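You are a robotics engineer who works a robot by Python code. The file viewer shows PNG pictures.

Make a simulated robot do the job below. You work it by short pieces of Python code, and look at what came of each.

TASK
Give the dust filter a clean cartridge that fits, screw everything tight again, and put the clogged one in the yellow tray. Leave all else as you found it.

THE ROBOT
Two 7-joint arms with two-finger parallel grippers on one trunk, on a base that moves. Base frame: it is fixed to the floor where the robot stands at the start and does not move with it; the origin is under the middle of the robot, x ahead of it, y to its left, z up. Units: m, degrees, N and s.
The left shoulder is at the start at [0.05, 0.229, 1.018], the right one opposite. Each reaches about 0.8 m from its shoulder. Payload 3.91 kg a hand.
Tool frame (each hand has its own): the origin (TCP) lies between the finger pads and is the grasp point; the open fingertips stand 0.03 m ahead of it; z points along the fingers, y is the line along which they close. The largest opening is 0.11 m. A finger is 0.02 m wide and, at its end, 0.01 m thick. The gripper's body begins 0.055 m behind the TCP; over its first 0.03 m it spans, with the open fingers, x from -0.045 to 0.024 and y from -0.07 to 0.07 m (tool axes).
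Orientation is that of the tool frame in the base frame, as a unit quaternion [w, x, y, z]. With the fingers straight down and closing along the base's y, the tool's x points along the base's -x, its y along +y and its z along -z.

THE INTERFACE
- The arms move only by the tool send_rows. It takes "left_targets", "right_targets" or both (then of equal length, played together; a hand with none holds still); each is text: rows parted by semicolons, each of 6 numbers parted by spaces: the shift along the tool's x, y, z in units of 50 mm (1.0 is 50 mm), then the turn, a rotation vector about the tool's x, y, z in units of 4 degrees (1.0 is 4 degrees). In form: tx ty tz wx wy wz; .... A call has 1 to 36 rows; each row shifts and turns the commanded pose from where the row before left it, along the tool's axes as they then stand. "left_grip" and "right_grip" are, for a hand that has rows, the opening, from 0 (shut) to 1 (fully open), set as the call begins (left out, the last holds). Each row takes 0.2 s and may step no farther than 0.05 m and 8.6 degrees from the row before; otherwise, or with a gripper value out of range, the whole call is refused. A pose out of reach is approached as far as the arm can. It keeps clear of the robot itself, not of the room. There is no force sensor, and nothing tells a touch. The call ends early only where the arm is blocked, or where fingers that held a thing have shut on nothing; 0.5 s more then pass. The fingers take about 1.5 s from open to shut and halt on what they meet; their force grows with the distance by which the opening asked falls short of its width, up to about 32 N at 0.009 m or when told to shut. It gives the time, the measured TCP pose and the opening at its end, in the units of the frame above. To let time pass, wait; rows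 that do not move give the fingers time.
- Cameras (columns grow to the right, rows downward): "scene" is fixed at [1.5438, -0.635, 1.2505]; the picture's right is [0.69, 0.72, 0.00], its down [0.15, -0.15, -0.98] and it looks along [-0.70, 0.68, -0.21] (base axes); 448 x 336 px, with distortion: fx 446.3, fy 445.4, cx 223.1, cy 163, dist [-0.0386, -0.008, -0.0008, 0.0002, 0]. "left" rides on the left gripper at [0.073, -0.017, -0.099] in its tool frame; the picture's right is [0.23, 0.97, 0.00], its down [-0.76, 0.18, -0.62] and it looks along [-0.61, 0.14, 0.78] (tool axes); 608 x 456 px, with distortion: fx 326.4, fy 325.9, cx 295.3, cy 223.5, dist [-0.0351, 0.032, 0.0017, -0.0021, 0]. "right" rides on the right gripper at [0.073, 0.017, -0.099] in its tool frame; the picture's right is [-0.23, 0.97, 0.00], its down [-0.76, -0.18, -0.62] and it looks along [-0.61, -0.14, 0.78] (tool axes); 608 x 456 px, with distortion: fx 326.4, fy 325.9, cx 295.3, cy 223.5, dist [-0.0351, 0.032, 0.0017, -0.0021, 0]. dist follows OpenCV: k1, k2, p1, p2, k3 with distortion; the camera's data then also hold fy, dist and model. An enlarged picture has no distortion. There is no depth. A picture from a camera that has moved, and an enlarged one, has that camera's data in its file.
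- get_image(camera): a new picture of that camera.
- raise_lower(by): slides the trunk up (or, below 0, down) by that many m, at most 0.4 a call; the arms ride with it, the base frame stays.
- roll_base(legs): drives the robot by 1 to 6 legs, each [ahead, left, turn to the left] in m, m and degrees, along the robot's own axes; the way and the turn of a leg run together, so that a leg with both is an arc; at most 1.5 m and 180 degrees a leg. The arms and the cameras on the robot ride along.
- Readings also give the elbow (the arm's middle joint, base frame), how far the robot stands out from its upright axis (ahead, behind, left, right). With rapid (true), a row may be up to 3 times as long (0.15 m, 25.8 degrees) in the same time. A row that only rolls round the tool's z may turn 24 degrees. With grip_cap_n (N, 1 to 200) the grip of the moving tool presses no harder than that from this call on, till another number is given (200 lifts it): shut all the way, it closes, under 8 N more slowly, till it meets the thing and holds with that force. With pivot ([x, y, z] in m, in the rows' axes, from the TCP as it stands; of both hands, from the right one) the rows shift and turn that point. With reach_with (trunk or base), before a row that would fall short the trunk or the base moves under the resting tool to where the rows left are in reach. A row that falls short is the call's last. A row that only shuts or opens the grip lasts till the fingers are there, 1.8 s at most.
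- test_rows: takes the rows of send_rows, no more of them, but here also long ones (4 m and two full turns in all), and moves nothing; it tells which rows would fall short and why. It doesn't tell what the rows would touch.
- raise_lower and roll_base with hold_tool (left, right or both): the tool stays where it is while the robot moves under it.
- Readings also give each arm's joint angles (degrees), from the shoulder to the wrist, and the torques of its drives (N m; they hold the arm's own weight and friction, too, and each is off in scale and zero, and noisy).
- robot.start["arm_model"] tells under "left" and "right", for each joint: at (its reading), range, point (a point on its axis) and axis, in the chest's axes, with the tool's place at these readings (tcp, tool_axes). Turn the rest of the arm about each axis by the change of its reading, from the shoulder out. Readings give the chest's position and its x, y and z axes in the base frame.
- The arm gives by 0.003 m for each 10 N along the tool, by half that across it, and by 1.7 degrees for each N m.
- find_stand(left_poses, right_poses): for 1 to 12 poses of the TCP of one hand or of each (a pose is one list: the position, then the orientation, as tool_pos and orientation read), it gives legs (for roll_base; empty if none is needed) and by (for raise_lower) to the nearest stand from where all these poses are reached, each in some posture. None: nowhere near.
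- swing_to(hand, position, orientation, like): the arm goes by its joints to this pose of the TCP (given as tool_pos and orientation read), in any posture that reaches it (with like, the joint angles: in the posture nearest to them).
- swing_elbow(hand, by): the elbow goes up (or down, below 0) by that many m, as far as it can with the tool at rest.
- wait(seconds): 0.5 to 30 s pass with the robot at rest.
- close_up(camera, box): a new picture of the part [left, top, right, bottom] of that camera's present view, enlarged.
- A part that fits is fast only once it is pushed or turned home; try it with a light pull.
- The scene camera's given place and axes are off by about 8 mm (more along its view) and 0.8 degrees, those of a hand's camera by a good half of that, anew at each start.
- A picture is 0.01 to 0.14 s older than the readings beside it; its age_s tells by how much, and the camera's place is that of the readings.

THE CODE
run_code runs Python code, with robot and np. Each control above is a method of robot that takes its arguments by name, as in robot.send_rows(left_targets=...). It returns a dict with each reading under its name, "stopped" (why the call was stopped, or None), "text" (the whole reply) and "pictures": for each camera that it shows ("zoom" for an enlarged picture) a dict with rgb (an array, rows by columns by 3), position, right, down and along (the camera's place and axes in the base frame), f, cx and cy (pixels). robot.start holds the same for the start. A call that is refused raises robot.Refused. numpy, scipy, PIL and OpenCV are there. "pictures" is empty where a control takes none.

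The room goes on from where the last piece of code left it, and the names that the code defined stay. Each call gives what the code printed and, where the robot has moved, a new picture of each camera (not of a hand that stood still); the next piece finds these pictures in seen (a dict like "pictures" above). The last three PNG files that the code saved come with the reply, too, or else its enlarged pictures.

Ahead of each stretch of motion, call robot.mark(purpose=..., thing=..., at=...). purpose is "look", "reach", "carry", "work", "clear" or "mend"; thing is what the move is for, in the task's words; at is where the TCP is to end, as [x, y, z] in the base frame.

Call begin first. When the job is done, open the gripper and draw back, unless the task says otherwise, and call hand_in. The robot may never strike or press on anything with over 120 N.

Request:
begin()

```text
The code runs in /workdir/runs/start0.
clock: 0.0
left_tool_pos: [0.4906, 0.2301, 1.0094]
left_orientation: [0.001, 0.0, 1.0, 0.0]
left_width: 0.11
left_joint angles: [100.8, 40.4, -72.2, 85.0, 96.7, -115.2, 47.6]
left_joint torques: [14.67, -0.32, 5.21, 0.07, -0.19, 0.09, -0.01]
left_elbow: [0.2957, 0.4159, 1.0714]
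right_tool_pos: [0.3512, -0.031, 1.0908]
right_orientation: [0.0, 0.002, 1.0, 0.0]
right_width: 0.1098
right_joint angles: [113.4, 16.3, -67.7, 93.8, -63.0, 115.2, -91.8]
right_joint torques: [11.77, 1.31, 5.48, -3.46, 0.14, 0.0, 0.15]
right_elbow: [0.323, -0.2987, 1.1469]
trunk travel left (down, up): [-0.238, 0.265]
robot x, y, heading: [-0.0021, -0.0017, -0.1]
stands out: [0.539, 0.295, 0.486, 0.363]
chest position: [0.0009, -0.0006, 1.0177]
chest axes: [[1.0, 0.0, 0.0], [0.0, 1.0, 0.0], [0.0, 0.0, 1.0]]
at 0 s; pictures: scene, right, left
```

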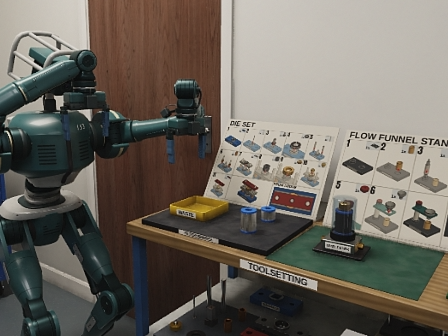

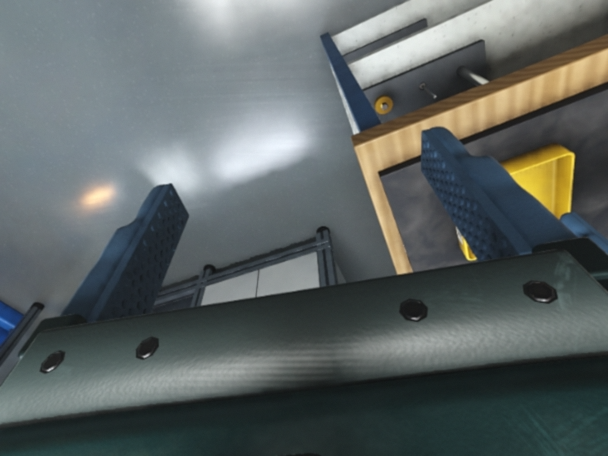

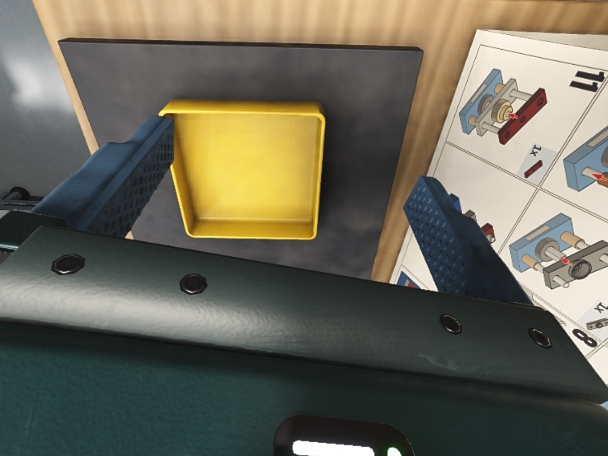

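```python
from PIL import Image
def save(p,name):
    Image.fromarray(np.asarray(p['rgb']).astype(np.uint8)).save(name)
print(robot.start.keys())
print(robot.start['arm_model'])
for k,v in robot.start['pictures'].items():
    print(k,{a:b for a,b in v.items() if a!='rgb'})
z1=robot.close_up(camera='scene',box=[305,185,385,265])['pictures']['zoom'];save(z1,'z1.png')
z2=robot.close_up(camera='scene',box=[220,185,295,245])['pictures']['zoom'];save(z2,'z2.png')
z3=robot.close_up(camera='scene',box=[120,100,448,336])['pictures']['zoom'];save(z3,'z3.png')
for z in (z1,z2,z3):print(z['rgb'].shape,{a:b for a,b in z.items() if a!='rgb'})
```

```text
dict_keys(['stopped', 'text', 'clock', 'left_tool_pos', 'left_orientation', 'left_width', 'left_joint angles', 'left_joint torques', 'left_elbow', 'right_tool_pos', 'right_orientation', 'right_width', 'right_joint angles', 'right_joint torques', 'right_elbow', 'trunk travel left (down, up)', 'robot x, y, heading', 'stands out', 'chest position', 'chest axes', 'pictures', 'arm_model'])
{'left': {'at': [100.75, 40.38, -72.24, 85.02, 96.74, -115.17, 47.55], 'range': [[-66.0, 170.0], [-23.0, 147.0], [-147.0, 147.0], [2.0, 144.0], [-164.0, 164.0], [-115.0, 115.0], [-172.0, 172.0]], 'point': [[0.05, 0.1646, 0.0], [0.05, 0.229, 0.0], [0.1196, 0.2892, 0.0132], [0.293, 0.4153, 0.0524], [0.3657, 0.3655, 0.0953], [0.4906, 0.2295, 0.1821], [0.4906, 0.2295, 0.1271]], 'axis': [[0.0, -1.0, 0.0], [-0.1866, 0.0, 0.9824], [-0.7484, -0.6478, -0.1421], [0.3718, -0.2323, -0.8988], [-0.6121, 0.6666, -0.4255], [-0.7368, -0.6761, 0.0006], [0.0003, 0.0006, 1.0]], 'slides': [False, False, False, False, False, False, False], 'tcp': [0.4905, 0.2294, -0.0079], 'tool_axes': [[-1.0, -0.0017, 0.0003], [-0.0017, 1.0, -0.0006], [-0.0003, -0.0006, -1.0]]}, 'right': {'at':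 [113.42, 16.32, -67.66, 93.8, -63.02, 115.16, -91.77], 'range': [[-66.0, 170.0], [-23.0, 147.0], [-147.0, 147.0], [2.0, 144.0], [-164.0, 164.0], [-115.0, 115.0], [-172.0, 172.0]], 'point': [[0.05, -0.1646, 0.0], [0.05, -0.229, 0.0], [0.1319, -0.2551, 0.0355], [0.3247, -0.2984, 0.1273], [0.3452, -0.216, 0.1764], [0.3511, -0.0315, 0.2633], [0.3511, -0.0314, 0.2083]], 'axis': [[0.0, -1.0, 0.0], [0.3975, 0.0, -0.9176], [0.8806, -0.281, 0.3815], [-0.4656, -0.3648, 0.8063], [0.0288, 0.9043, 0.4258], [-0.9995, 0.0319, -0.0001], [0.0001, 0.0007, -1.0]], 'slides': [False, False, False, False, False, False, False], 'tcp': [0.3511, -0.0313, 0.0733], 'tool_axes': [[-1.0, 0.001, -0.0001], [0.001, 1.0, 0.0007], [0.0001, 0.0007, -1.0]]}}
scene {'position': array([ 1.5438, -0.635 ,  1.2505]), 'right': array([0.6937, 0.7203, 0.    ]), 'down': array([ 0.1521, -0.1464, -0.9775]), 'along': array([-0.7041,  0.678 , -0.2111]), 'f': 446.3, 'cx': 223.1, 'cy': 163.0, 'fy': 445.4, 'dist': array([-0.0386, -0.008 , -0.0008,  0.0002,  0.    ]), 'model': 'radial', 'age_s': 0.043}
right {'position': array([ 0.2765, -0.0134,  1.1892]), 'right': array([2.275e-01, 9.737e-01, 4.000e-04]), 'down': array([ 0.7616, -0.1783,  0.6232]), 'along': array([ 0.6069, -0.1415, -0.7821]), 'f': 326.4, 'cx': 295.3, 'cy': 223.5, 'fy': 325.9, 'dist': array([-0.0351,  0.032 ,  0.0017, -0.0021,  0.    ]), 'model': 'radial', 'age_s': 0.036}
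left {'position': array([0.4173, 0.2142, 1.1095]), 'right': array([-0.227 ,  0.9739, -0.0018]), 'down': array([0.7618, 0.1787, 0.6227]), 'along': array([ 0.6068,  0.14  , -0.7824]), 'f': 326.4, 'cx': 295.3, 'cy': 223.5, 'fy': 325.9, 'dist': array([-0.0351,  0.032 ,  0.0017, -0.0021,  0.    ]), 'model': 'radial', 'age_s': 0.03}
(333, 448, 3) {'position': array([ 1.5438, -0.635 ,  1.2505]), 'right': array([0.6937, 0.7203, 0.    ]), 'down': array([ 0.1521, -0.1464, -0.9775]), 'along': array([-0.7041,  0.678 , -0.2111]), 'f': 1833.5, 'cx': -279.7, 'cy': -90.8, 'age_s': 0.043}
(333, 448, 3) {'position': array([ 1.5438, -0.635 ,  1.2505]), 'right': array([0.6937, 0.7203, 0.    ]), 'down': array([ 0.1521, -0.1464, -0.9775]), 'along': array([-0.7041,  0.678 , -0.2111]), 'f': 2463.0, 'cx': 33.6, 'cy': -121.9, 'age_s': 0.043}
(333, 448, 3) {'position': array([ 1.5438, -0.635 ,  1.2505]), 'right': array([0.6937, 0.7203, 0.    ]), 'down': array([ 0.1521, -0.1464, -0.9775]), 'along': array([-0.7041,  0.678 , -0.2111]), 'f': 600.3, 'cx': 139.8, 'cy': 92.4, 'age_s': 0.043}
at 0 s; pictures: z1.png, z2.png, z3.png
```

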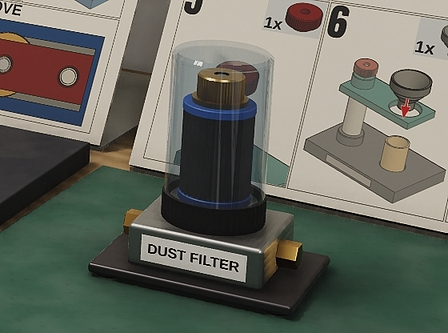

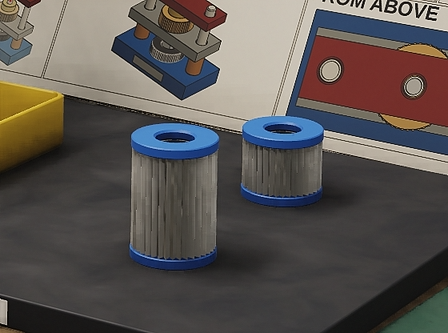

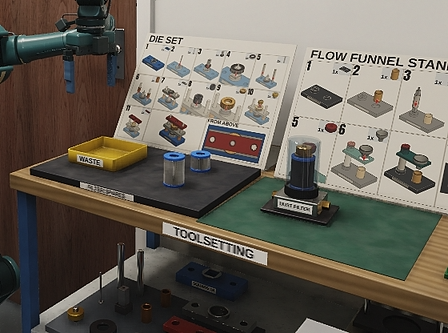

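```python
def cu(cam,box,name=None,scale=2):
    z=robot.close_up(camera=cam,box=box)['pictures']['zoom']
    if name:
        im=Image.fromarray(np.asarray(z['rgb']).astype(np.uint8))
        im.resize((im.width*scale,im.height*scale),Image.LANCZOS).save(name)
    return z
a1=cu('scene',[308,188,382,244],'z1.png')
a2=cu('scene',[305,215,380,271],'z2.png')
a3=cu('scene',[160,185,300,260],'z3.png')
for z in (a1,a2,a3):print(z['rgb'].shape,{a:b for a,b in z.items() if a in('f','cx','cy')})
```

```text
(333, 448, 3) {'f': 2619.7, 'cx': -495.1, 'cy': -147.3}
(333, 448, 3) {'f': 2611.8, 'cx': -478.7, 'cy': -305.8}
(333, 448, 3) {'f': 1423.5, 'cx': 201.8, 'cy': -24.4}
at 0 s; pictures: z1.png, z2.png, z3.png
```

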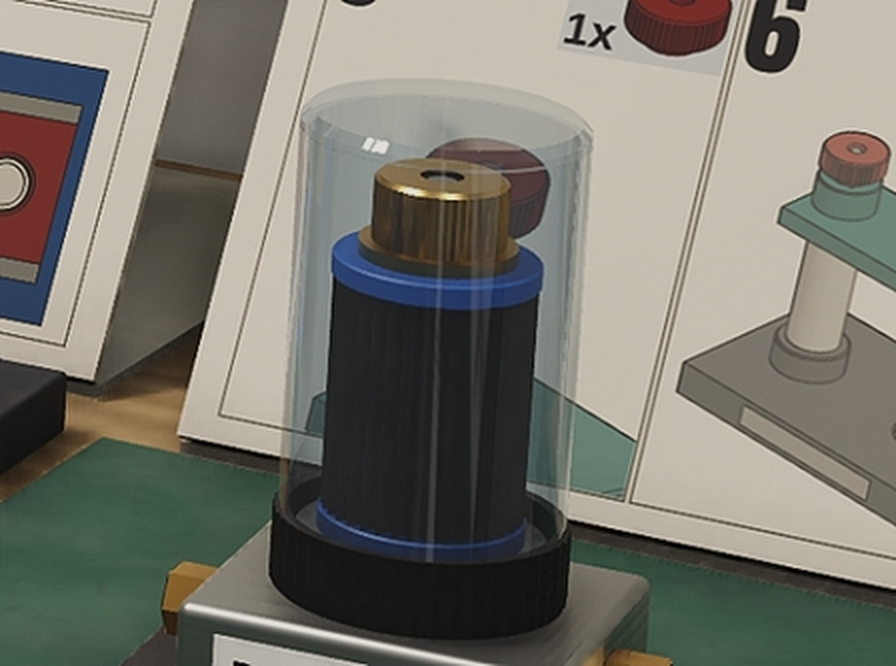

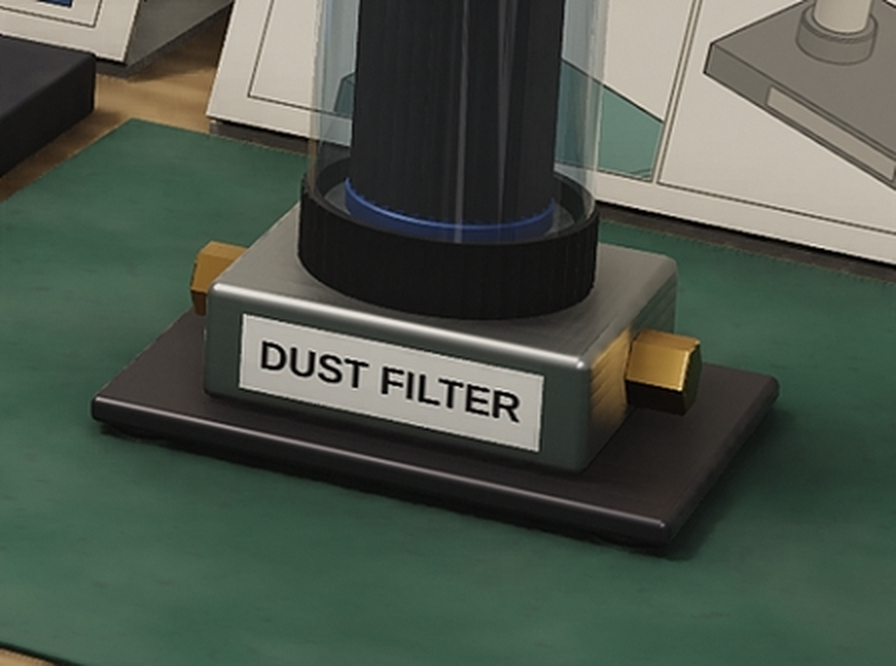

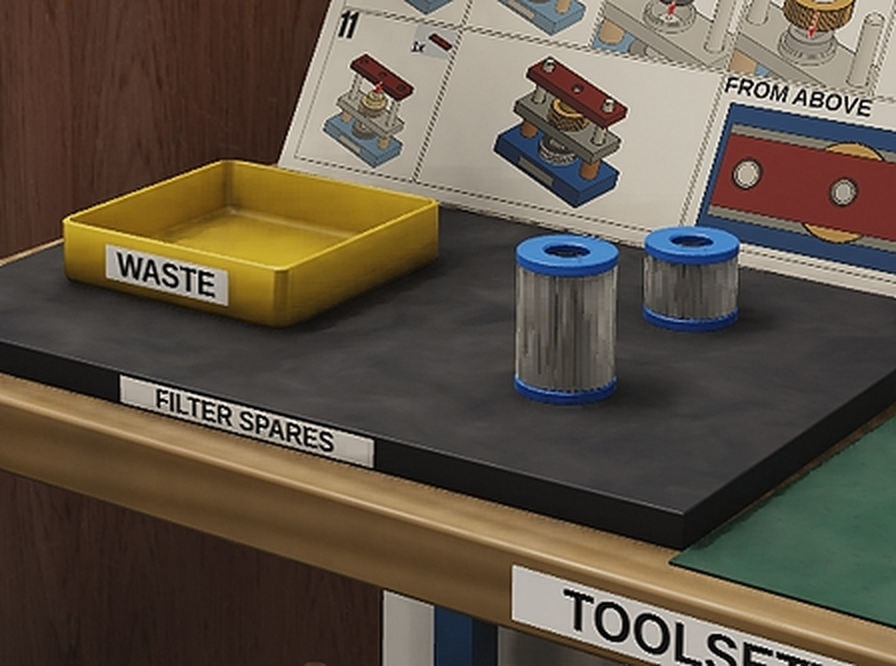

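```python
import cv2
from scipy.spatial.transform import Rotation as Rot
def ray(p,u,v):
    fx=p['f'];fy=p.get('fy',fx)
    if 'dist' in p:
        K=np.array([[fx,0,p['cx']],[0,fy,p['cy']],[0,0,1]])
        x,y=cv2.undistortPoints(np.array([[[u,v]]],float),K,np.array(p['dist'],float))[0,0]
    else:
        x=(u-p['cx'])/fx;y=(v-p['cy'])/fy
    d=np.array(p['right'])*x+np.array(p['down'])*y+np.array(p['along'])
    return np.array(p['position'],float),d/np.linalg.norm(d)
def proj(p,X):
    X=np.atleast_2d(X)-p['position']
    c=np.stack([X@p['right'],X@p['down'],X@p['along']],1)
    fx=p['f'];fy=p.get('fy',fx)
    K=np.array([[fx,0,p['cx']],[0,fy,p['cy']],[0,0,1]])
    return cv2.projectPoints(c,np.zeros(3),np.zeros(3),K,np.array(p.get('dist',np.zeros(5)),float))[0][:,0]
def onz(p,u,v,z):
    o,d=ray(p,u,v);return o+d*(z-o[2])/d[2]
def tri(*rs):
    A=np.zeros((3,3));b=np.zeros(3)
    for o,d in rs:
        M=np.eye(3)-np.outer(d,d);A+=M;b+=M@o
    X=np.linalg.solve(A,b)
    return X,[round(float(np.linalg.norm(np.cross(X-o,d))),4) for o,d in rs]
np.set_printoptions(precision=4,suppress=True)
P0=robot.start['pictures']
b1=cu('left',[30,0,450,315],'z1.png')
b2=cu('right',[340,90,608,291],'z2.png')
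b3=cu('scene',[120,180,240,270],'z3.png')
```

```text
at 0 s; pictures: z1.png, z2.png, z3.png
```

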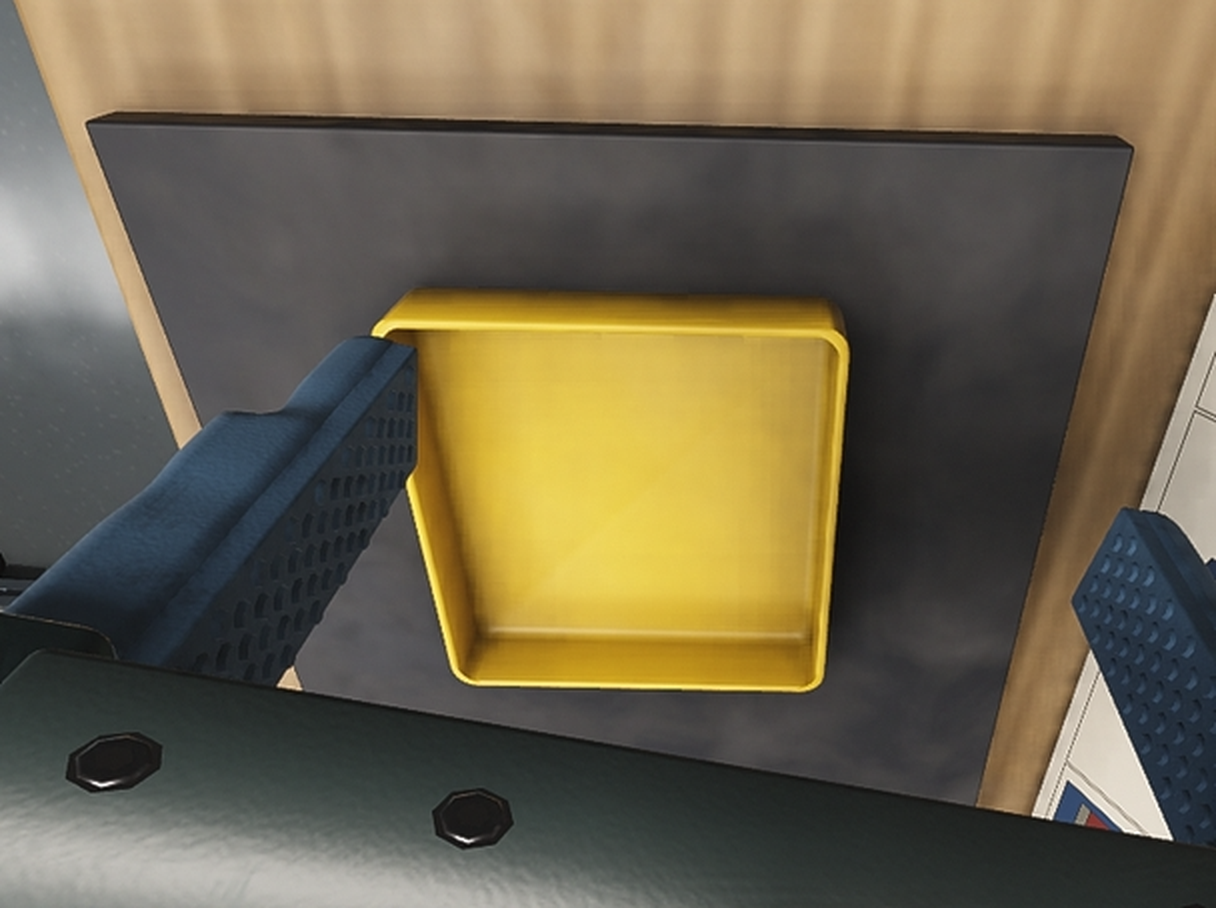

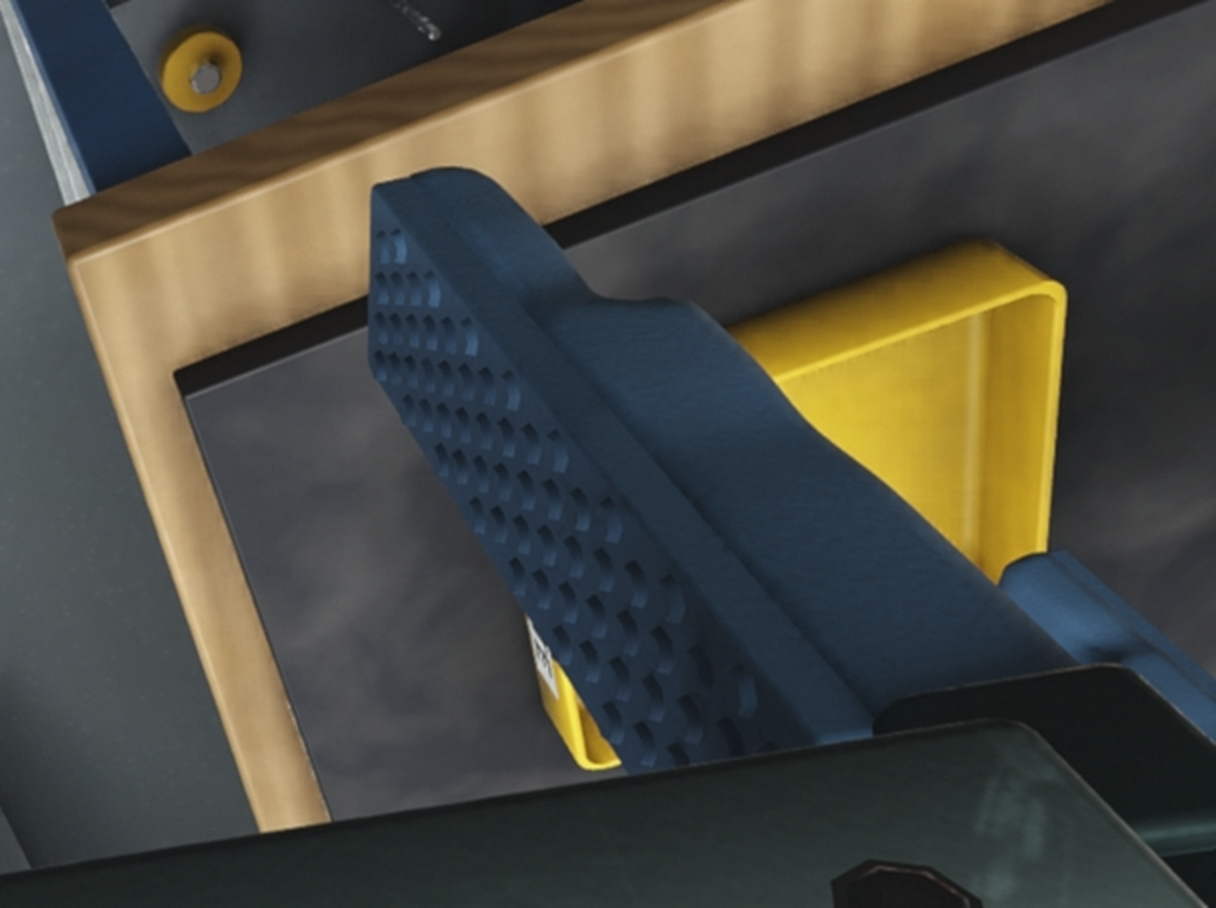

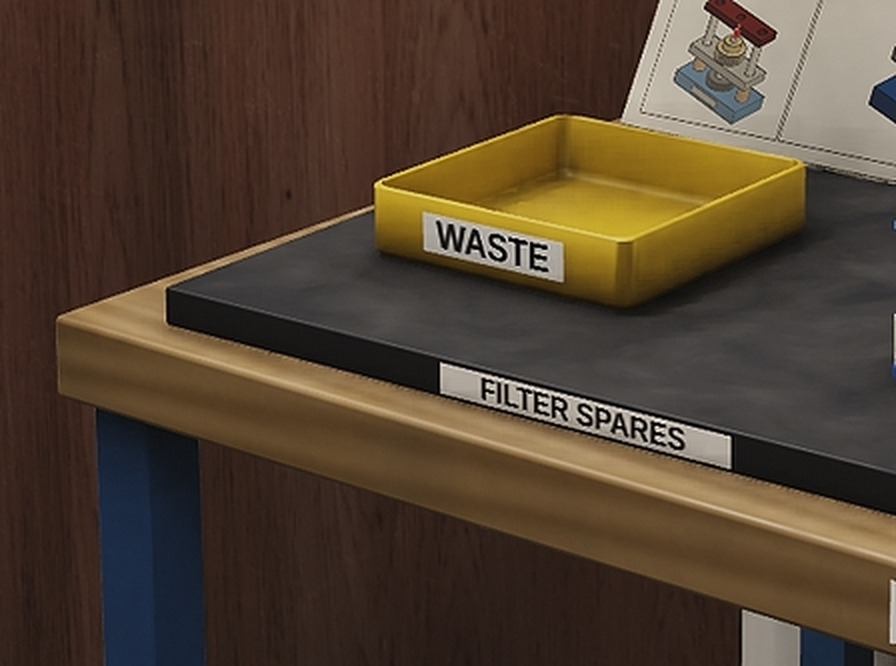

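```python
def r2(p,U,V,s=2): return ray(p,(U+.5)/s-.5,(V+.5)/s-.5)
def oz2(p,U,V,z,s=2): return onz(p,(U+.5)/s-.5,(V+.5)/s-.5,z)
print('board top corner',tri(r2(b1,88,124),r2(b2,186,398),r2(b3,167,288)),tri(r2(b1,88,124),r2(b2,186,398)))
print('board bottom corner',tri(r2(b1,117,112),r2(b2,174,373),r2(b3,167,323)))
print('table corner',tri(r2(b2,72,262),r2(b3,58,319)))
print('tray far corner top',tri(r2(b1,845,335),r2(b2,1063,286),r2(b3,563,115)),tri(r2(b1,845,335),r2(b2,1063,286)))
print('tray corner +x -y',tri(r2(b1,462,683),r2(b2,584,768),r2(b3,626,242)))
print('tray corner +x +y',tri(r2(b1,820,688),r2(b3,803,162)))
```

```text
board top corner (array([0.5061, 0.0432, 0.8237]), [0.0024, 0.0042, 0.0034]) (array([0.5055, 0.0454, 0.8271]), [0.0027, 0.0027])
board bottom corner (array([0.5057, 0.0429, 0.8091]), [0.0029, 0.0044, 0.0034])
table corner (array([0.4676, 0.0168, 0.8073]), [0.003, 0.003])
tray far corner top (array([0.5032, 0.2529, 0.8537]), [0.004, 0.005, 0.0071]) (array([0.5041, 0.2551, 0.8569]), [0.0026, 0.0026])
tray corner +x -y (array([0.655 , 0.1539, 0.8544]), [0.0036, 0.0029, 0.0058])
tray corner +x +y (array([0.6242, 0.279 , 0.8534]), [0.0065, 0.0065])
at 0 s; pictures: none, as the robot has not moved
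```

```python
zb=0.822;zt=0.806
print('board corners left cam',oz2(b1,88,124,.826),oz2(b1,1132,148,.826),oz2(b1,977,805,.826),oz2(b1,300,688,.826))
print('board corners scene',oz2(b3,167,288,zb),oz2(a3,685,513,zb),oz2(a3,685,547,zt))
S=P0['scene']
for n,(u,v) in dict(tcorner=(127,224),tedge=(447,312),mat1=(265,256),mat2=(418,300),mat3=(445,252),mat4=(315,225),posterL=(203,196),posterR=(315,220),poster2L=(322,224),poster2R=(447,250)).items():
    print(n,onz(S,u,v,zt))
print('tall front bottom',oz2(a3,565,405,zb),'short',oz2(a3,690,332,zb))
print('plate',[oz2(a2,*q,zt+.003) for q in [(95,422),(668,548),(778,400)]])
print('plate top',[oz2(a2,*q,zt+.012) for q in [(92,402),(668,525),(778,378)]])
print('block bottom',[oz2(a2,*q,zt+.012) for q in [(205,395),(580,475)]])
```

```text
board corners left cam [0.5033 0.0465 0.826 ] [0.4446 0.3234 0.826 ] [0.7042 0.3794 0.826 ] [0.701  0.0869 0.826 ]
board corners scene [0.503  0.0414 0.822 ] [0.9011 0.1292 0.822 ] [0.8978 0.1336 0.806 ]
tcorner [0.4718 0.0114 0.806 ]
tedge [1.2996 0.1787 0.806 ]
mat1 [0.8948 0.1296 0.806 ]
mat2 [1.2421 0.1845 0.806 ]
mat3 [1.1915 0.4634 0.806 ]
mat4 [0.8536 0.3961 0.806 ]
posterL [0.4088 0.3599 0.806 ]
posterR [0.8287 0.432  0.806 ]
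poster2L [0.863  0.4176 0.806 ]
poster2R [1.1904 0.4798 0.806 ]
tall front bottom [0.7952 0.1775 0.822 ] short [0.7736 0.2815 0.822 ]
plate [array([0.9605, 0.2319, 0.809 ]), array([1.0749, 0.262 , 0.809 ]), array([1.0538, 0.3454, 0.809 ])]
plate top [array([0.966 , 0.2223, 0.818 ]), array([1.0791, 0.2533, 0.818 ]), array([1.0581, 0.336 , 0.818 ])]
block bottom [array([0.9801, 0.2422, 0.818 ]), array([1.0549, 0.2622, 0.818 ])]
at 0 s; pictures: none, as the robot has not moved
```

```python
c1=cu('scene',[0,0,448,336],'z1.png',3)
c2=cu('right',[0,130,420,445],'z2.png')
c3=cu('scene',[0,180,208,336],'z3.png')
```

```text
at 0 s; pictures: z1.png, z2.png, z3.png
```

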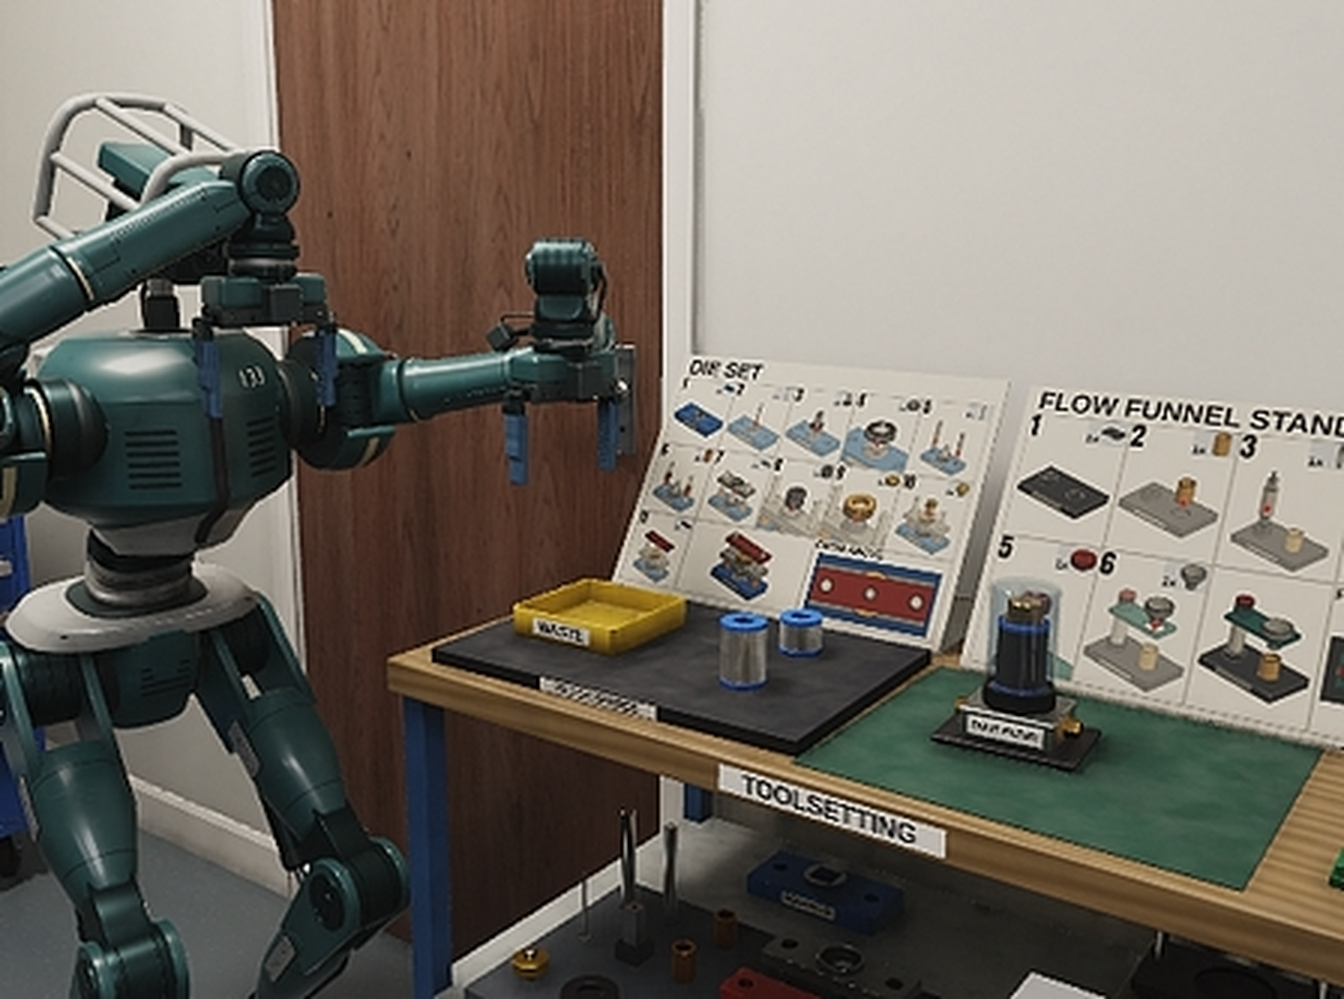

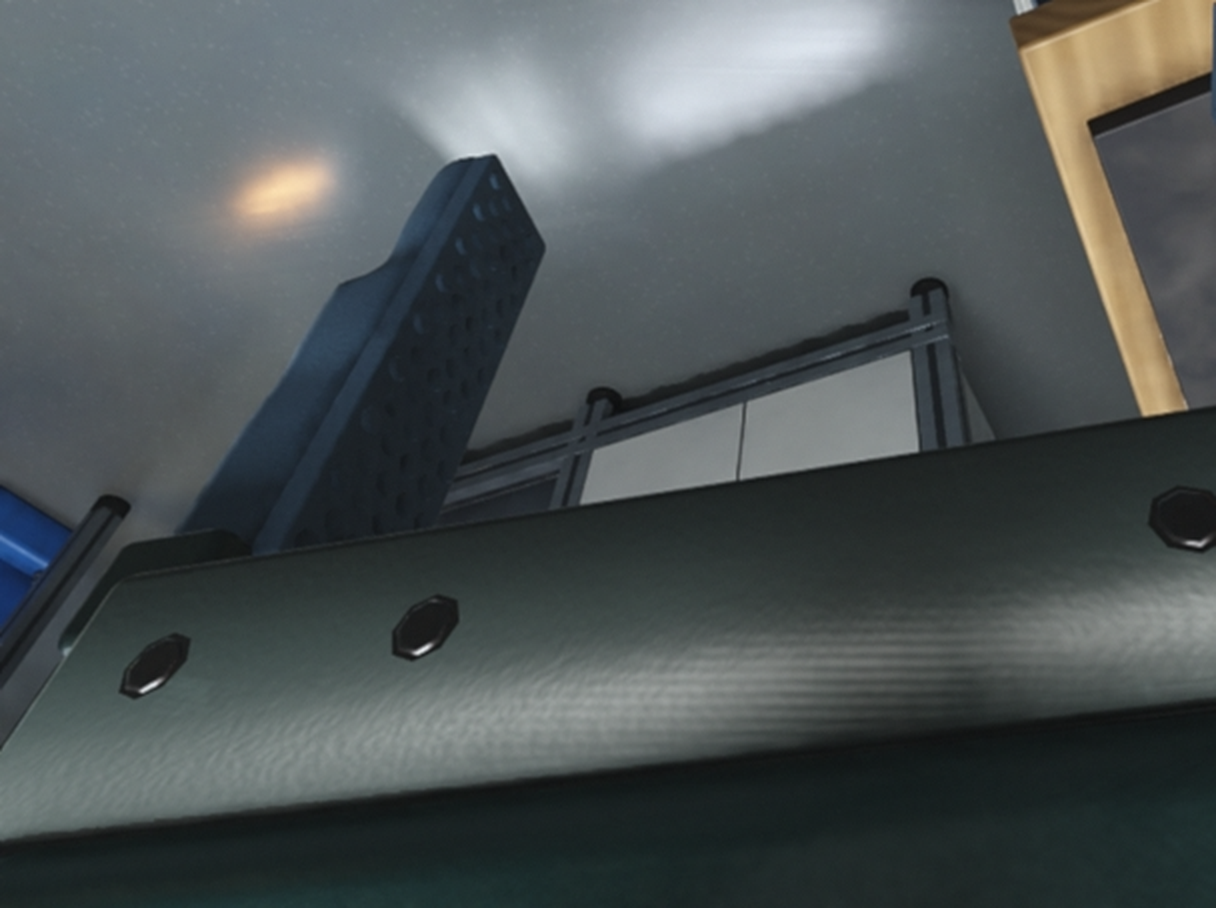

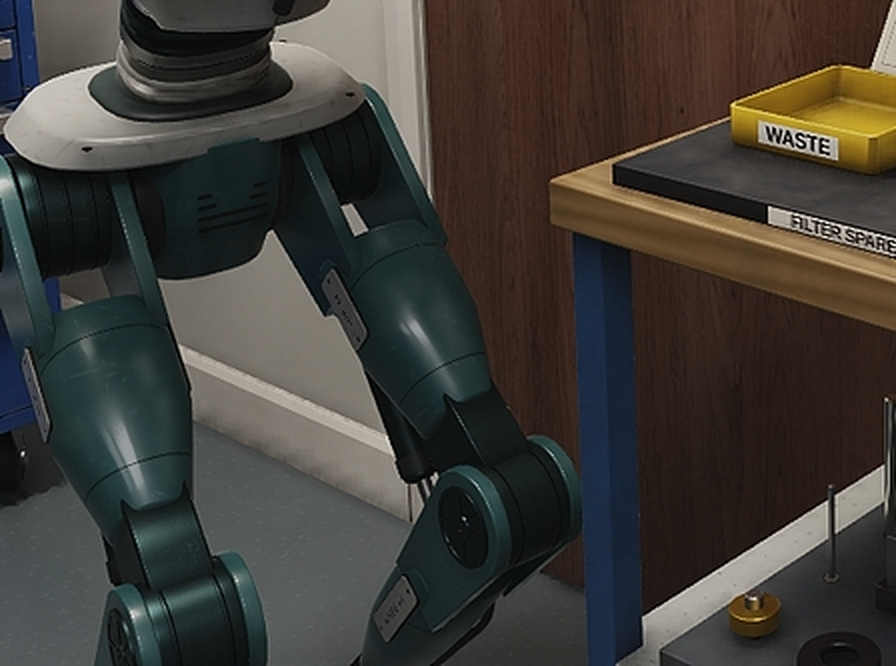

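```python
print('feet',[oz2(c2,*q,0) for q in [(929,290),(603,400),(112,505)]], 'bench leg',onz(P0['right'],325,35,0))
th=np.radians(11.9);es=np.array([np.cos(th),np.sin(th),0]);ed=np.array([-np.sin(th),np.cos(th),0]);O=np.array([.468,.015,0])
def B(s,d,z=0):return O+s*es+d*ed+np.array([0,0,z])
def SD(X):return np.array([(X-O)@es,(X-O)@ed,X[2]])
print([SD(oz2(c2,*q,0)) for q in [(929,290),(603,400),(112,505)]])
def Rdown(yaw): # yaw: heading of the tool's -x
    return Rot.from_euler('z',yaw,degrees=True).as_matrix()@np.diag([-1.,1,-1])
def quat(R):
    q=Rot.from_matrix(R).as_quat();return [q[3],q[0],q[1],q[2]]
def qR(q):return Rot.from_quat([q[1],q[2],q[3],q[0]]).as_matrix()
F=np.array([1.01,.28,0])
r=robot.find_stand(right_poses=[[1.01,.28,.92]+quat(Rdown(102)),[1.01,.28,1.05]+quat(Rdown(102))],left_poses=[[.58,.205,.88]+quat(Rdown(102)),[.778,.194,.88]+quat(Rdown(102)),[1.01,.28,.92]+quat(Rdown(102))])
print(r['text'])
print('knee',[onz(S,133,297,z) for z in (.4,.45,.5)])
```

```text
feet [array([ 1.2689, -0.1105,  0.    ]), array([ 1.3912, -0.7384,  0.    ]), array([ 1.4511, -1.8317,  0.    ])] bench leg [0.4655 0.0417 0.    ]
[array([ 0.7578, -0.288 ,  0.    ]), array([ 0.748 , -0.9276,  0.    ]), array([ 0.5812, -2.0097,  0.    ])]
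legs: [[0.9, -0.225, 0.0], [0.0, 0.0, 90.0]]
by: 0.1
knee [array([0.2036, 0.1826, 0.4   ]), array([0.2824, 0.1345, 0.45  ]), array([0.3612, 0.0865, 0.5   ])]
at 0 s; pictures: scene
```

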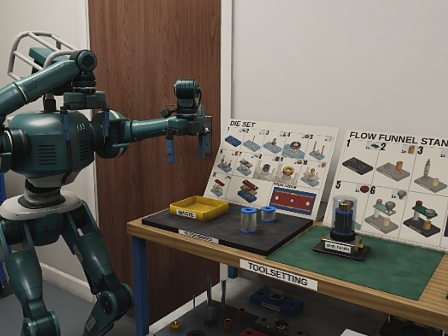

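```python
for z in (.7,.75,.8,.85,.9):print(z,SD(onz(S,347,328,z)),SD(onz(S,338,336,z)),SD(onz(S,370,336,z)))
AM=robot.start['arm_model']
def fk(h,q,all=False):
    m=AM[h];R=np.eye(3);t=np.zeros(3);pts=[]
    for i in range(7):
        p=np.array(m['point'][i]);a=np.array(m['axis'][i]);a=a/np.linalg.norm(a)
        pts.append(R@p+t)
        Ri=Rot.from_rotvec(a*np.radians(q[i]-m['at'][i])).as_matrix()
        t=t+R@(p-Ri@p);R=R@Ri
    T=R@np.array(m['tcp'])+t;RT=R@np.array(m['tool_axes']).T
    return (T,RT,pts) if all else (T,RT)
from scipy.optimize import least_squares
def ik(h,pos,R,chest,head,q0=None):
    C=Rot.from_euler('z',head,degrees=True).as_matrix()
    p=C.T@(np.array(pos)-chest);Rr=C.T@R
    rg=np.array(AM[h]['range']);q0=np.clip(np.array(AM[h]['at'] if q0 is None else q0,float),rg[:,0]+1,rg[:,1]-1)
    def f(q):
        T,RT=fk(h,q)
        return np.r_[(T-p)*1000,np.degrees(Rot.from_matrix(RT@Rr.T).as_rotvec())*3,(q-q0)[:6]*.003]
    s=least_squares(f,q0,bounds=(rg[:,0],rg[:,1]))
    return s.x.round(1),round(float(np.linalg.norm(s.fun[:6])),1),SD(C@fk(h,s.x,True)[2][3]+chest)
for cz in (1.12,1.2,1.26):
  ch=B(.33,-.34,cz);print('chest',ch)
  for n,h,p in [('filter','right',B(.585,.146,.92)),('filter up','right',B(.585,.146,1.05)),('filter L','left',B(.585,.146,.89)),('filter L up','left',B(.585,.146,1.02)),('tall L','left',B(.34,.11,.87)),('tray L','left',B(.149,.163,.88)),('tall R','right',B(.34,.11,.87)),('tray R','right',B(.149,.163,.88))]:
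    print(n,*ik(h,p,Rdown(102),ch,102))
cu('scene',[290,250,448,336],'z1.png');
```

```text
0.7 [0.6581 0.0018 0.7   ] [ 0.6523 -0.0375  0.7   ] [ 0.7086 -0.0007  0.7   ]
0.75 [ 0.6818 -0.0763  0.75  ] [ 0.6765 -0.112   0.75  ] [ 0.7277 -0.0785  0.75  ]
0.8 [ 0.7054 -0.1544  0.8   ] [ 0.7007 -0.1865  0.8   ] [ 0.7468 -0.1564  0.8   ]
0.85 [ 0.7291 -0.2325  0.85  ] [ 0.7249 -0.261   0.85  ] [ 0.7658 -0.2343  0.85  ]
0.9 [ 0.7528 -0.3105  0.9   ] [ 0.7491 -0.3355  0.9   ] [ 0.7849 -0.3121  0.9   ]
chest [ 0.861  -0.2496  1.12  ]
filter [  86.7   50.7  -87.3   96.4  -92.1   90.4 -134.4] 0.0 [ 0.7859 -0.0778  1.1087]
filter up [  98.7   48.1  -80.5   92.   -83.4  105.7 -134.7] 0.0 [ 0.7762 -0.0707  1.1568]
filter L [ 83.9 -23.  -90.   45.9  83.4 -74.7  69.1] 54.0 [ 0.24   -0.0142  1.0904]
filter L up [101.5 -23.  -90.   45.   99.8 -80.6  68.5] 55.8 [ 0.24   -0.0182  1.1753]
tall L [ 78.9  11.9 -86.7  87.   79.1 -90.4  74.7] 0.0 [0.056  0.0114 1.0618]
tray L [ 78.7  37.9 -82.9  90.3  81.1 -90.2  51.8] 0.0 [-0.0742 -0.0383  1.0723]
tall R [  84.    15.7  -93.2   90.   -95.8   85.2 -105.3] 0.0 [0.6232 0.0125 1.0871]
tray R [  83.6  -23.   -90.    37.3  -95.9   83.1 -119.5] 15.2 [ 0.419  -0.0141  1.0889]
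chest [ 0.861  -0.2496  1.2   ]
filter [  79.4   49.5  -91.5   93.9  -97.6   81.  -134.8] 0.0 [ 0.7812 -0.0764  1.1597]
filter up [  91.2   50.4  -84.5   95.9  -88.6   96.3 -134.3] 0.0 [ 0.7847 -0.0764  1.2065]
filter L [ 73.2 -23.  -90.   43.6  73.5 -69.4  67.7] 58.9 [ 0.24   -0.0245  1.1197]
filter L up [ 90.7 -23.  -90.   46.2  89.8 -77.2  69.3] 53.3 [ 0.24   -0.0127  1.2035]
tall L [ 71.5  10.7 -91.1  81.9  72.6 -83.1  72.5] 0.0 [0.0626 0.0019 1.1019]
tray L [ 71.6  36.1 -86.4  85.8  75.6 -81.7  50.3] 0.0 [-0.066  -0.0415  1.1184]
tall R [  76.7   14.1  -98.1   85.1 -102.1   77.9 -106.8] 0.0 [0.6146 0.0072 1.1272]
tray R [  73.6  -23.   -90.    34.9 -104.4   76.2 -120.9] 21.4 [ 0.419  -0.0236  1.1215]
chest [ 0.861  -0.2496  1.26  ]
filter [  73.9   47.1  -94.2   89.5 -101.2   74.1 -135.7] 0.0 [ 0.7722 -0.0731  1.1961]
filter up [  85.8   50.7  -87.8   96.3  -92.8   89.2 -134.4] 0.0 [ 0.7857 -0.0779  1.2452]
filter L [ 65.6 -23.  -90.   40.6  66.8 -64.   66.1] 66.0 [ 0.2401 -0.0374  1.1454]
filter L up [ 82.5 -23.  -90.   45.7  82.1 -74.1  69. ] 54.3 [ 0.24   -0.015   1.2238]
tall L [ 66.1   8.7 -93.8  75.3  68.5 -77.3  69.9] 0.0 [ 0.0734 -0.0081  1.1333]
tray L [ 66.3  33.4 -88.5  79.7  72.3 -75.3  48.3] 0.0 [-0.0535 -0.0434  1.1522]
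tall R [  71.1   11.8 -101.1   78.6 -105.9   72.2 -108.9] 0.0 [0.6027 0.0001 1.1569]
tray R [  66.4  -23.   -90.    32.  -110.1   69.6 -122.6] 30.0 [ 0.419  -0.0354  1.1491]
at 0 s; pictures: z1.png
```

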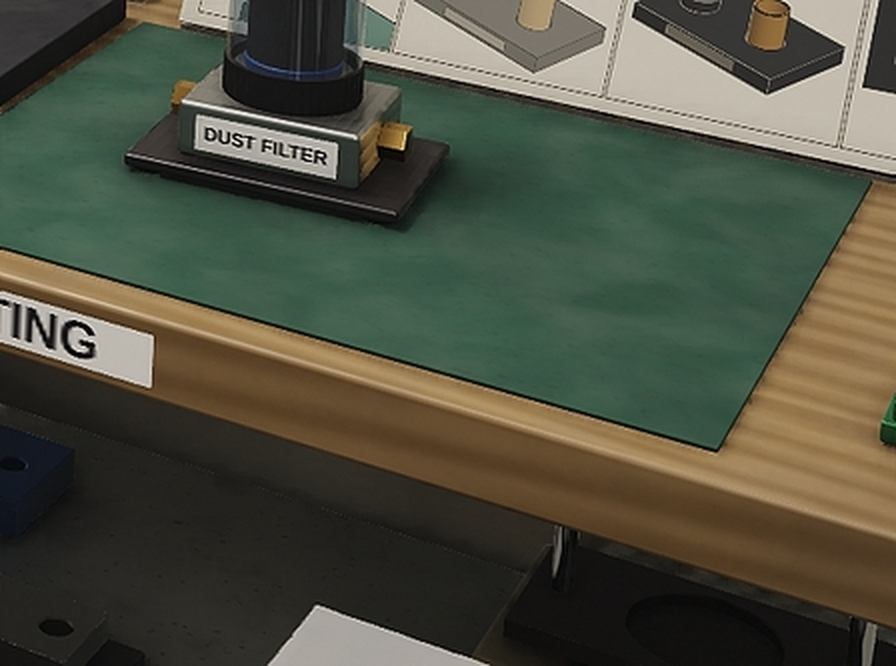

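```python
def Rtilt(yaw,tilt): # fingers lean toward heading yaw by tilt from straight down
    return Rot.from_euler('z',yaw,degrees=True).as_matrix()@Rot.from_euler('y',-tilt,degrees=True).as_matrix()@np.diag([-1.,1,-1])
Z180=np.diag([-1.,-1,1])
for (s,d,hd,cz) in [(.35,-.33,80,1.18),(.37,-.33,84,1.18),(.35,-.33,74,1.18)]:
  ch=B(s,d,cz);print('chest',ch,hd)
  for n,h,p,R in [('filter','right',B(.585,.146,.92),Rdown(102)),('filter up','right',B(.585,.146,1.05),Rdown(102)),('mat','right',B(.73,.12,.88),Rdown(102)),('filter L','left',B(.585,.146,.89),Rdown(102)),('filter L up','left',B(.585,.146,1.0),Rdown(102)),('tall L','left',B(.34,.11,.87),Rdown(102)),('tray L','left',B(.149,.163,.88),Rdown(102)),('tall R','right',B(.34,.11,.87),Rdown(102)),('hold L','left',B(.54,.146,.85),Rtilt(12,55)@Z180),('hold L2','left',B(.585,.1,.85),Rtilt(102,60)@Z180)]:
    print(n,*ik(h,p,R,ch,hd))
```

```text
chest [ 0.8785 -0.2357  1.18  ] 80
filter [  83.7   13.6  -93.3   71.1  -94.3   83.5 -144.1] 0.0 [ 0.744  -0.1068  1.1453]
filter up [  95.3   13.7  -87.1   71.5  -86.4   95.6 -143.9] 0.0 [ 0.745  -0.1068  1.2095]
mat [  79.4   29.4  -92.8   69.9  -96.    79.3 -160.7] 0.0 [ 0.8089 -0.1645  1.1276]
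filter L [ 77.2  -1.7 -88.1  55.3  78.2 -84.6  79.3] 0.0 [0.2957 0.071  1.1124]
filter L up [ 87.5  -0.4 -83.3  59.3  84.4 -94.4  81.3] 0.0 [0.2923 0.0808 1.1688]
tall L [ 70.2  45.8 -88.7 111.   72.4 -83.   88.1] 0.0 [0.0438 0.0808 1.1025]
tray L [ 72.6  76.3 -91.  111.2  79.4 -74.9  58.3] 0.0 [-0.086  -0.0056  1.152 ]
tall R [  79.1  -18.6 -101.    59.5  -95.2   78.4 -122.4] 0.0 [ 0.5774 -0.0639  1.1221]
hold L [ 46.8  30.3 -68.8  87.6  78.3 -33.8 149.8] 0.0 [0.103  0.0462 0.9957]
hold L2 [  78.4  -15.1 -124.6   75.4   35.5  -93.4  -48.3] 0.0 [0.353  0.0316 1.1098]
chest [ 0.8981 -0.2316  1.18  ] 84
filter [  83.4   17.7  -92.9   76.5  -95.    83.7 -138.8] 0.0 [ 0.7668 -0.0911  1.1444]
filter up [  95.    17.8  -86.5   76.9  -86.5   96.  -138.6] 0.0 [ 0.7677 -0.0907  1.2074]
mat [  78.9   35.   -92.6   77.2  -97.    79.3 -155. ] 0.0 [ 0.8371 -0.155   1.128 ]
filter L [ 77.2  -3.8 -88.5  55.2  78.1 -84.6  77.4] 0.0 [0.2983 0.0614 1.1122]
filter L up [ 87.5  -2.6 -83.5  59.2  84.5 -94.4  79.5] 0.0 [0.2946 0.0712 1.169 ]
tall L [ 70.4  43.8 -88.6 109.6  72.5 -83.3  84.6] 0.0 [0.0459 0.0627 1.1008]
tray L [ 72.2  72.6 -89.5 107.9  79.7 -76.   54.6] 0.0 [-0.0757 -0.0217  1.146 ]
tall R [  79.2  -16.7 -100.7   61.1  -95.5   78.5 -118.7] 0.0 [ 0.5883 -0.048   1.1219]
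hold L [ 47.1  28.1 -68.8  86.1  81.5 -35.8 144.8] 0.0 [0.1093 0.0293 0.9932]
hold L2 [  78.6  -16.2 -125.1   77.2   34.1  -92.7  -48.7] 0.0 [0.3522 0.0279 1.1107]
chest [ 0.8785 -0.2357  1.18  ] 74
filter [  84.1    3.7  -94.2   62.   -93.1   83.2 -149.3] 0.0 [ 0.7203 -0.1201  1.1467]
filter up [  96.     3.9  -88.1   62.5  -85.7   94.8 -149.2] 0.0 [ 0.7215 -0.1207  1.2133]
mat [  80.    18.8  -93.7   60.6  -94.9   79.4 -165.4] 0.0 [ 0.7855 -0.1701  1.1269]
filter L [ 76.7   8.4 -87.3  65.2  77.7 -85.1  85. ] 0.0 [0.2894 0.0998 1.1097]
filter L up [ 86.7   9.5 -82.6  68.7  84.4 -95.2  86.8] 0.0 [0.2877 0.1088 1.1647]
tall L [ 69.6  54.6 -89.2 116.4  72.2 -81.2  91.2] 0.0 [0.0442 0.0966 1.112 ]
tray L [ 74.6  86.3 -95.5 115.5  79.8 -71.7  58.9] 0.0 [-0.0834 -0.0008  1.1676]
tall R [  70.1  -23.   -90.    56.5 -109.7   84.2 -127.9] 8.9 [ 0.5747 -0.097   1.0857]
hold L [ 45.1  39.  -68.7  93.6  75.3 -30.  156.1] 0.0 [0.0977 0.0685 1.0066]
hold L2 [  79.4   -8.8 -124.4   81.    36.4  -96.6  -44.6] 0.0 [0.3661 0.0537 1.1132]
at 0 s; pictures: none, as the robot has not moved
```

```python
tg=B(.335,-.35);hd=82
p1=np.array([.08,-.30]);chord=tg[:2]-p1
a=np.radians(hd);L=np.linalg.norm(chord)*(a/2)/np.sin(a/2);an=np.arctan2(chord[1],chord[0])-a/2
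legs=[[.08,-.30,0],[float(L*np.cos(an)),float(L*np.sin(an)),hd]]
C=Rot.from_euler('z',hd,degrees=True).as_matrix()
at=tg+C@np.array([.3512,-.031,1.0908+.17])
print(legs,tg,at)
robot.mark(purpose='reach',thing='dust filter',at=at.tolist())
r=robot.raise_lower(by=.17);print(r['text'])
r=robot.roll_base(legs=legs);print(r['text'])
```

```text
[[0.08, -0.3, 0], [0.6784163087432891, -0.5296161556175183, 82]] [ 0.868  -0.2584  0.    ] [0.9475 0.0851 1.2608]
clock: 2.7
left_tool_pos: [0.4902, 0.2291, 1.1788]
left_orientation: [0.0, 0.0, 1.0, 0.0]
left_width: 0.11
left_joint angles: [100.8, 40.3, -72.3, 84.9, 96.8, -115.2, 47.6]
left_joint torques: [15.05, -0.58, 5.65, -0.04, -0.13, -0.03, -0.04]
left_elbow: [0.2928, 0.4137, 1.242]
right_tool_pos: [0.351, -0.0315, 1.2601]
right_orientation: [0.0, 0.002, 1.0, 0.0]
right_width: 0.1098
right_joint angles: [113.5, 16.3, -67.7, 93.7, -62.9, 115.2, -91.7]
right_joint torques: [12.25, 0.94, 5.75, -3.71, 0.23, 0.08, 0.11]
right_elbow: [0.3281, -0.2988, 1.3183]
trunk travel left (down, up): [-0.408, 0.095]
robot x, y, heading: [-0.0021, -0.0017, -0.1]
stands out: [0.539, 0.295, 0.485, 0.363]
chest position: [0.0006, -0.0011, 1.186]
chest axes: [[1.0, 0.0, -0.0001], [0.0, 1.0, 0.0], [0.0001, 0.0, 1.0]]
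clock: 10.8
left_tool_pos: [0.7022, 0.244, 1.1791]
left_orientation: [0.0, -0.652, 0.758, 0.0]
left_width: 0.11
left_joint angles: [100.9, 40.3, -72.2, 84.9, 96.8, -115.3, 47.5]
left_joint torques: [14.9, -0.17, 5.15, 0.15, -0.23, 0.11, 0.02]
left_elbow: [0.489, 0.0764, 1.2408]
right_tool_pos: [0.9393, 0.0665, 1.2615]
right_orientation: [0.0, -0.651, 0.759, 0.0]
right_width: 0.1098
right_joint angles: [113.5, 16.3, -67.6, 93.6, -62.9, 115.3, -91.8]
right_joint torques: [11.72, 1.72, 5.45, -3.34, 0.11, -0.02, 0.16]
right_elbow: [1.2007, 0.0007, 1.3148]
trunk travel left (down, up): [-0.407, 0.096]
robot x, y, heading: [0.8534, -0.2742, 81.0]
stands out: [0.538, 0.295, 0.485, 0.363]
chest position: [0.8548, -0.2748, 1.1862]
chest axes: [[0.1517, 0.9884, 0.0003], [-0.9884, 0.1517, 0.0001], [0.0, -0.0003, 1.0]]
cut short: leg 2
at 11 s; pictures: scene, right, left
```

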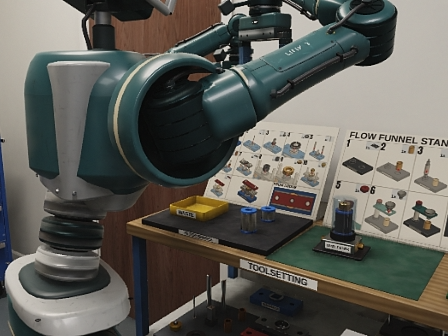

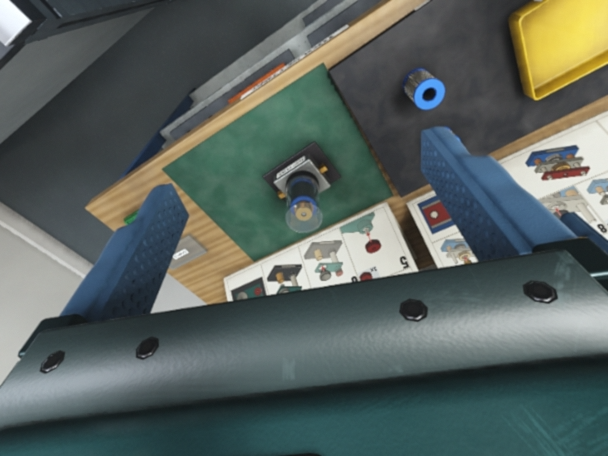

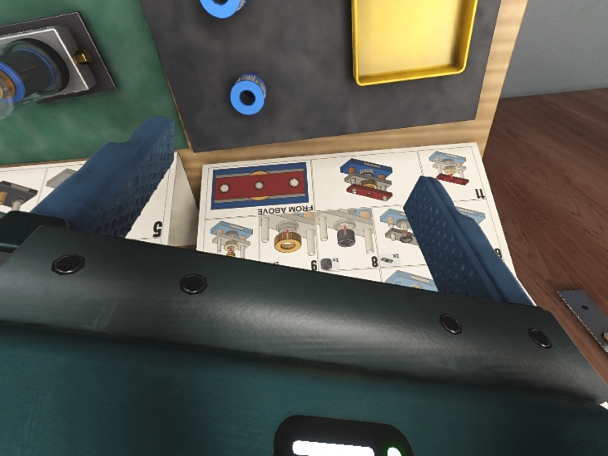

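```python
print(r['stopped'],[k for k in r.keys()], r.get('cut short'))
print(SD(np.array(r['chest position'])))
st=r
P1=dict(seen)
d1=cu('right',[240,135,373,235],'z1.png')
d2=cu('left',[0,0,160,120],'z2.png')
d3=cu('right',[0,0,240,180],'z3.png')
```

```text
None ['stopped', 'text', 'clock', 'left_tool_pos', 'left_orientation', 'left_width', 'left_joint angles', 'left_joint torques', 'left_elbow', 'right_tool_pos', 'right_orientation', 'right_width', 'right_joint angles', 'right_joint torques', 'right_elbow', 'trunk travel left (down, up)', 'robot x, y, heading', 'stands out', 'chest position', 'chest axes', 'cut short', 'pictures'] leg 2
[ 0.3187 -0.3633  1.1862]
at 11 s; pictures: z1.png, z2.png, z3.png
```

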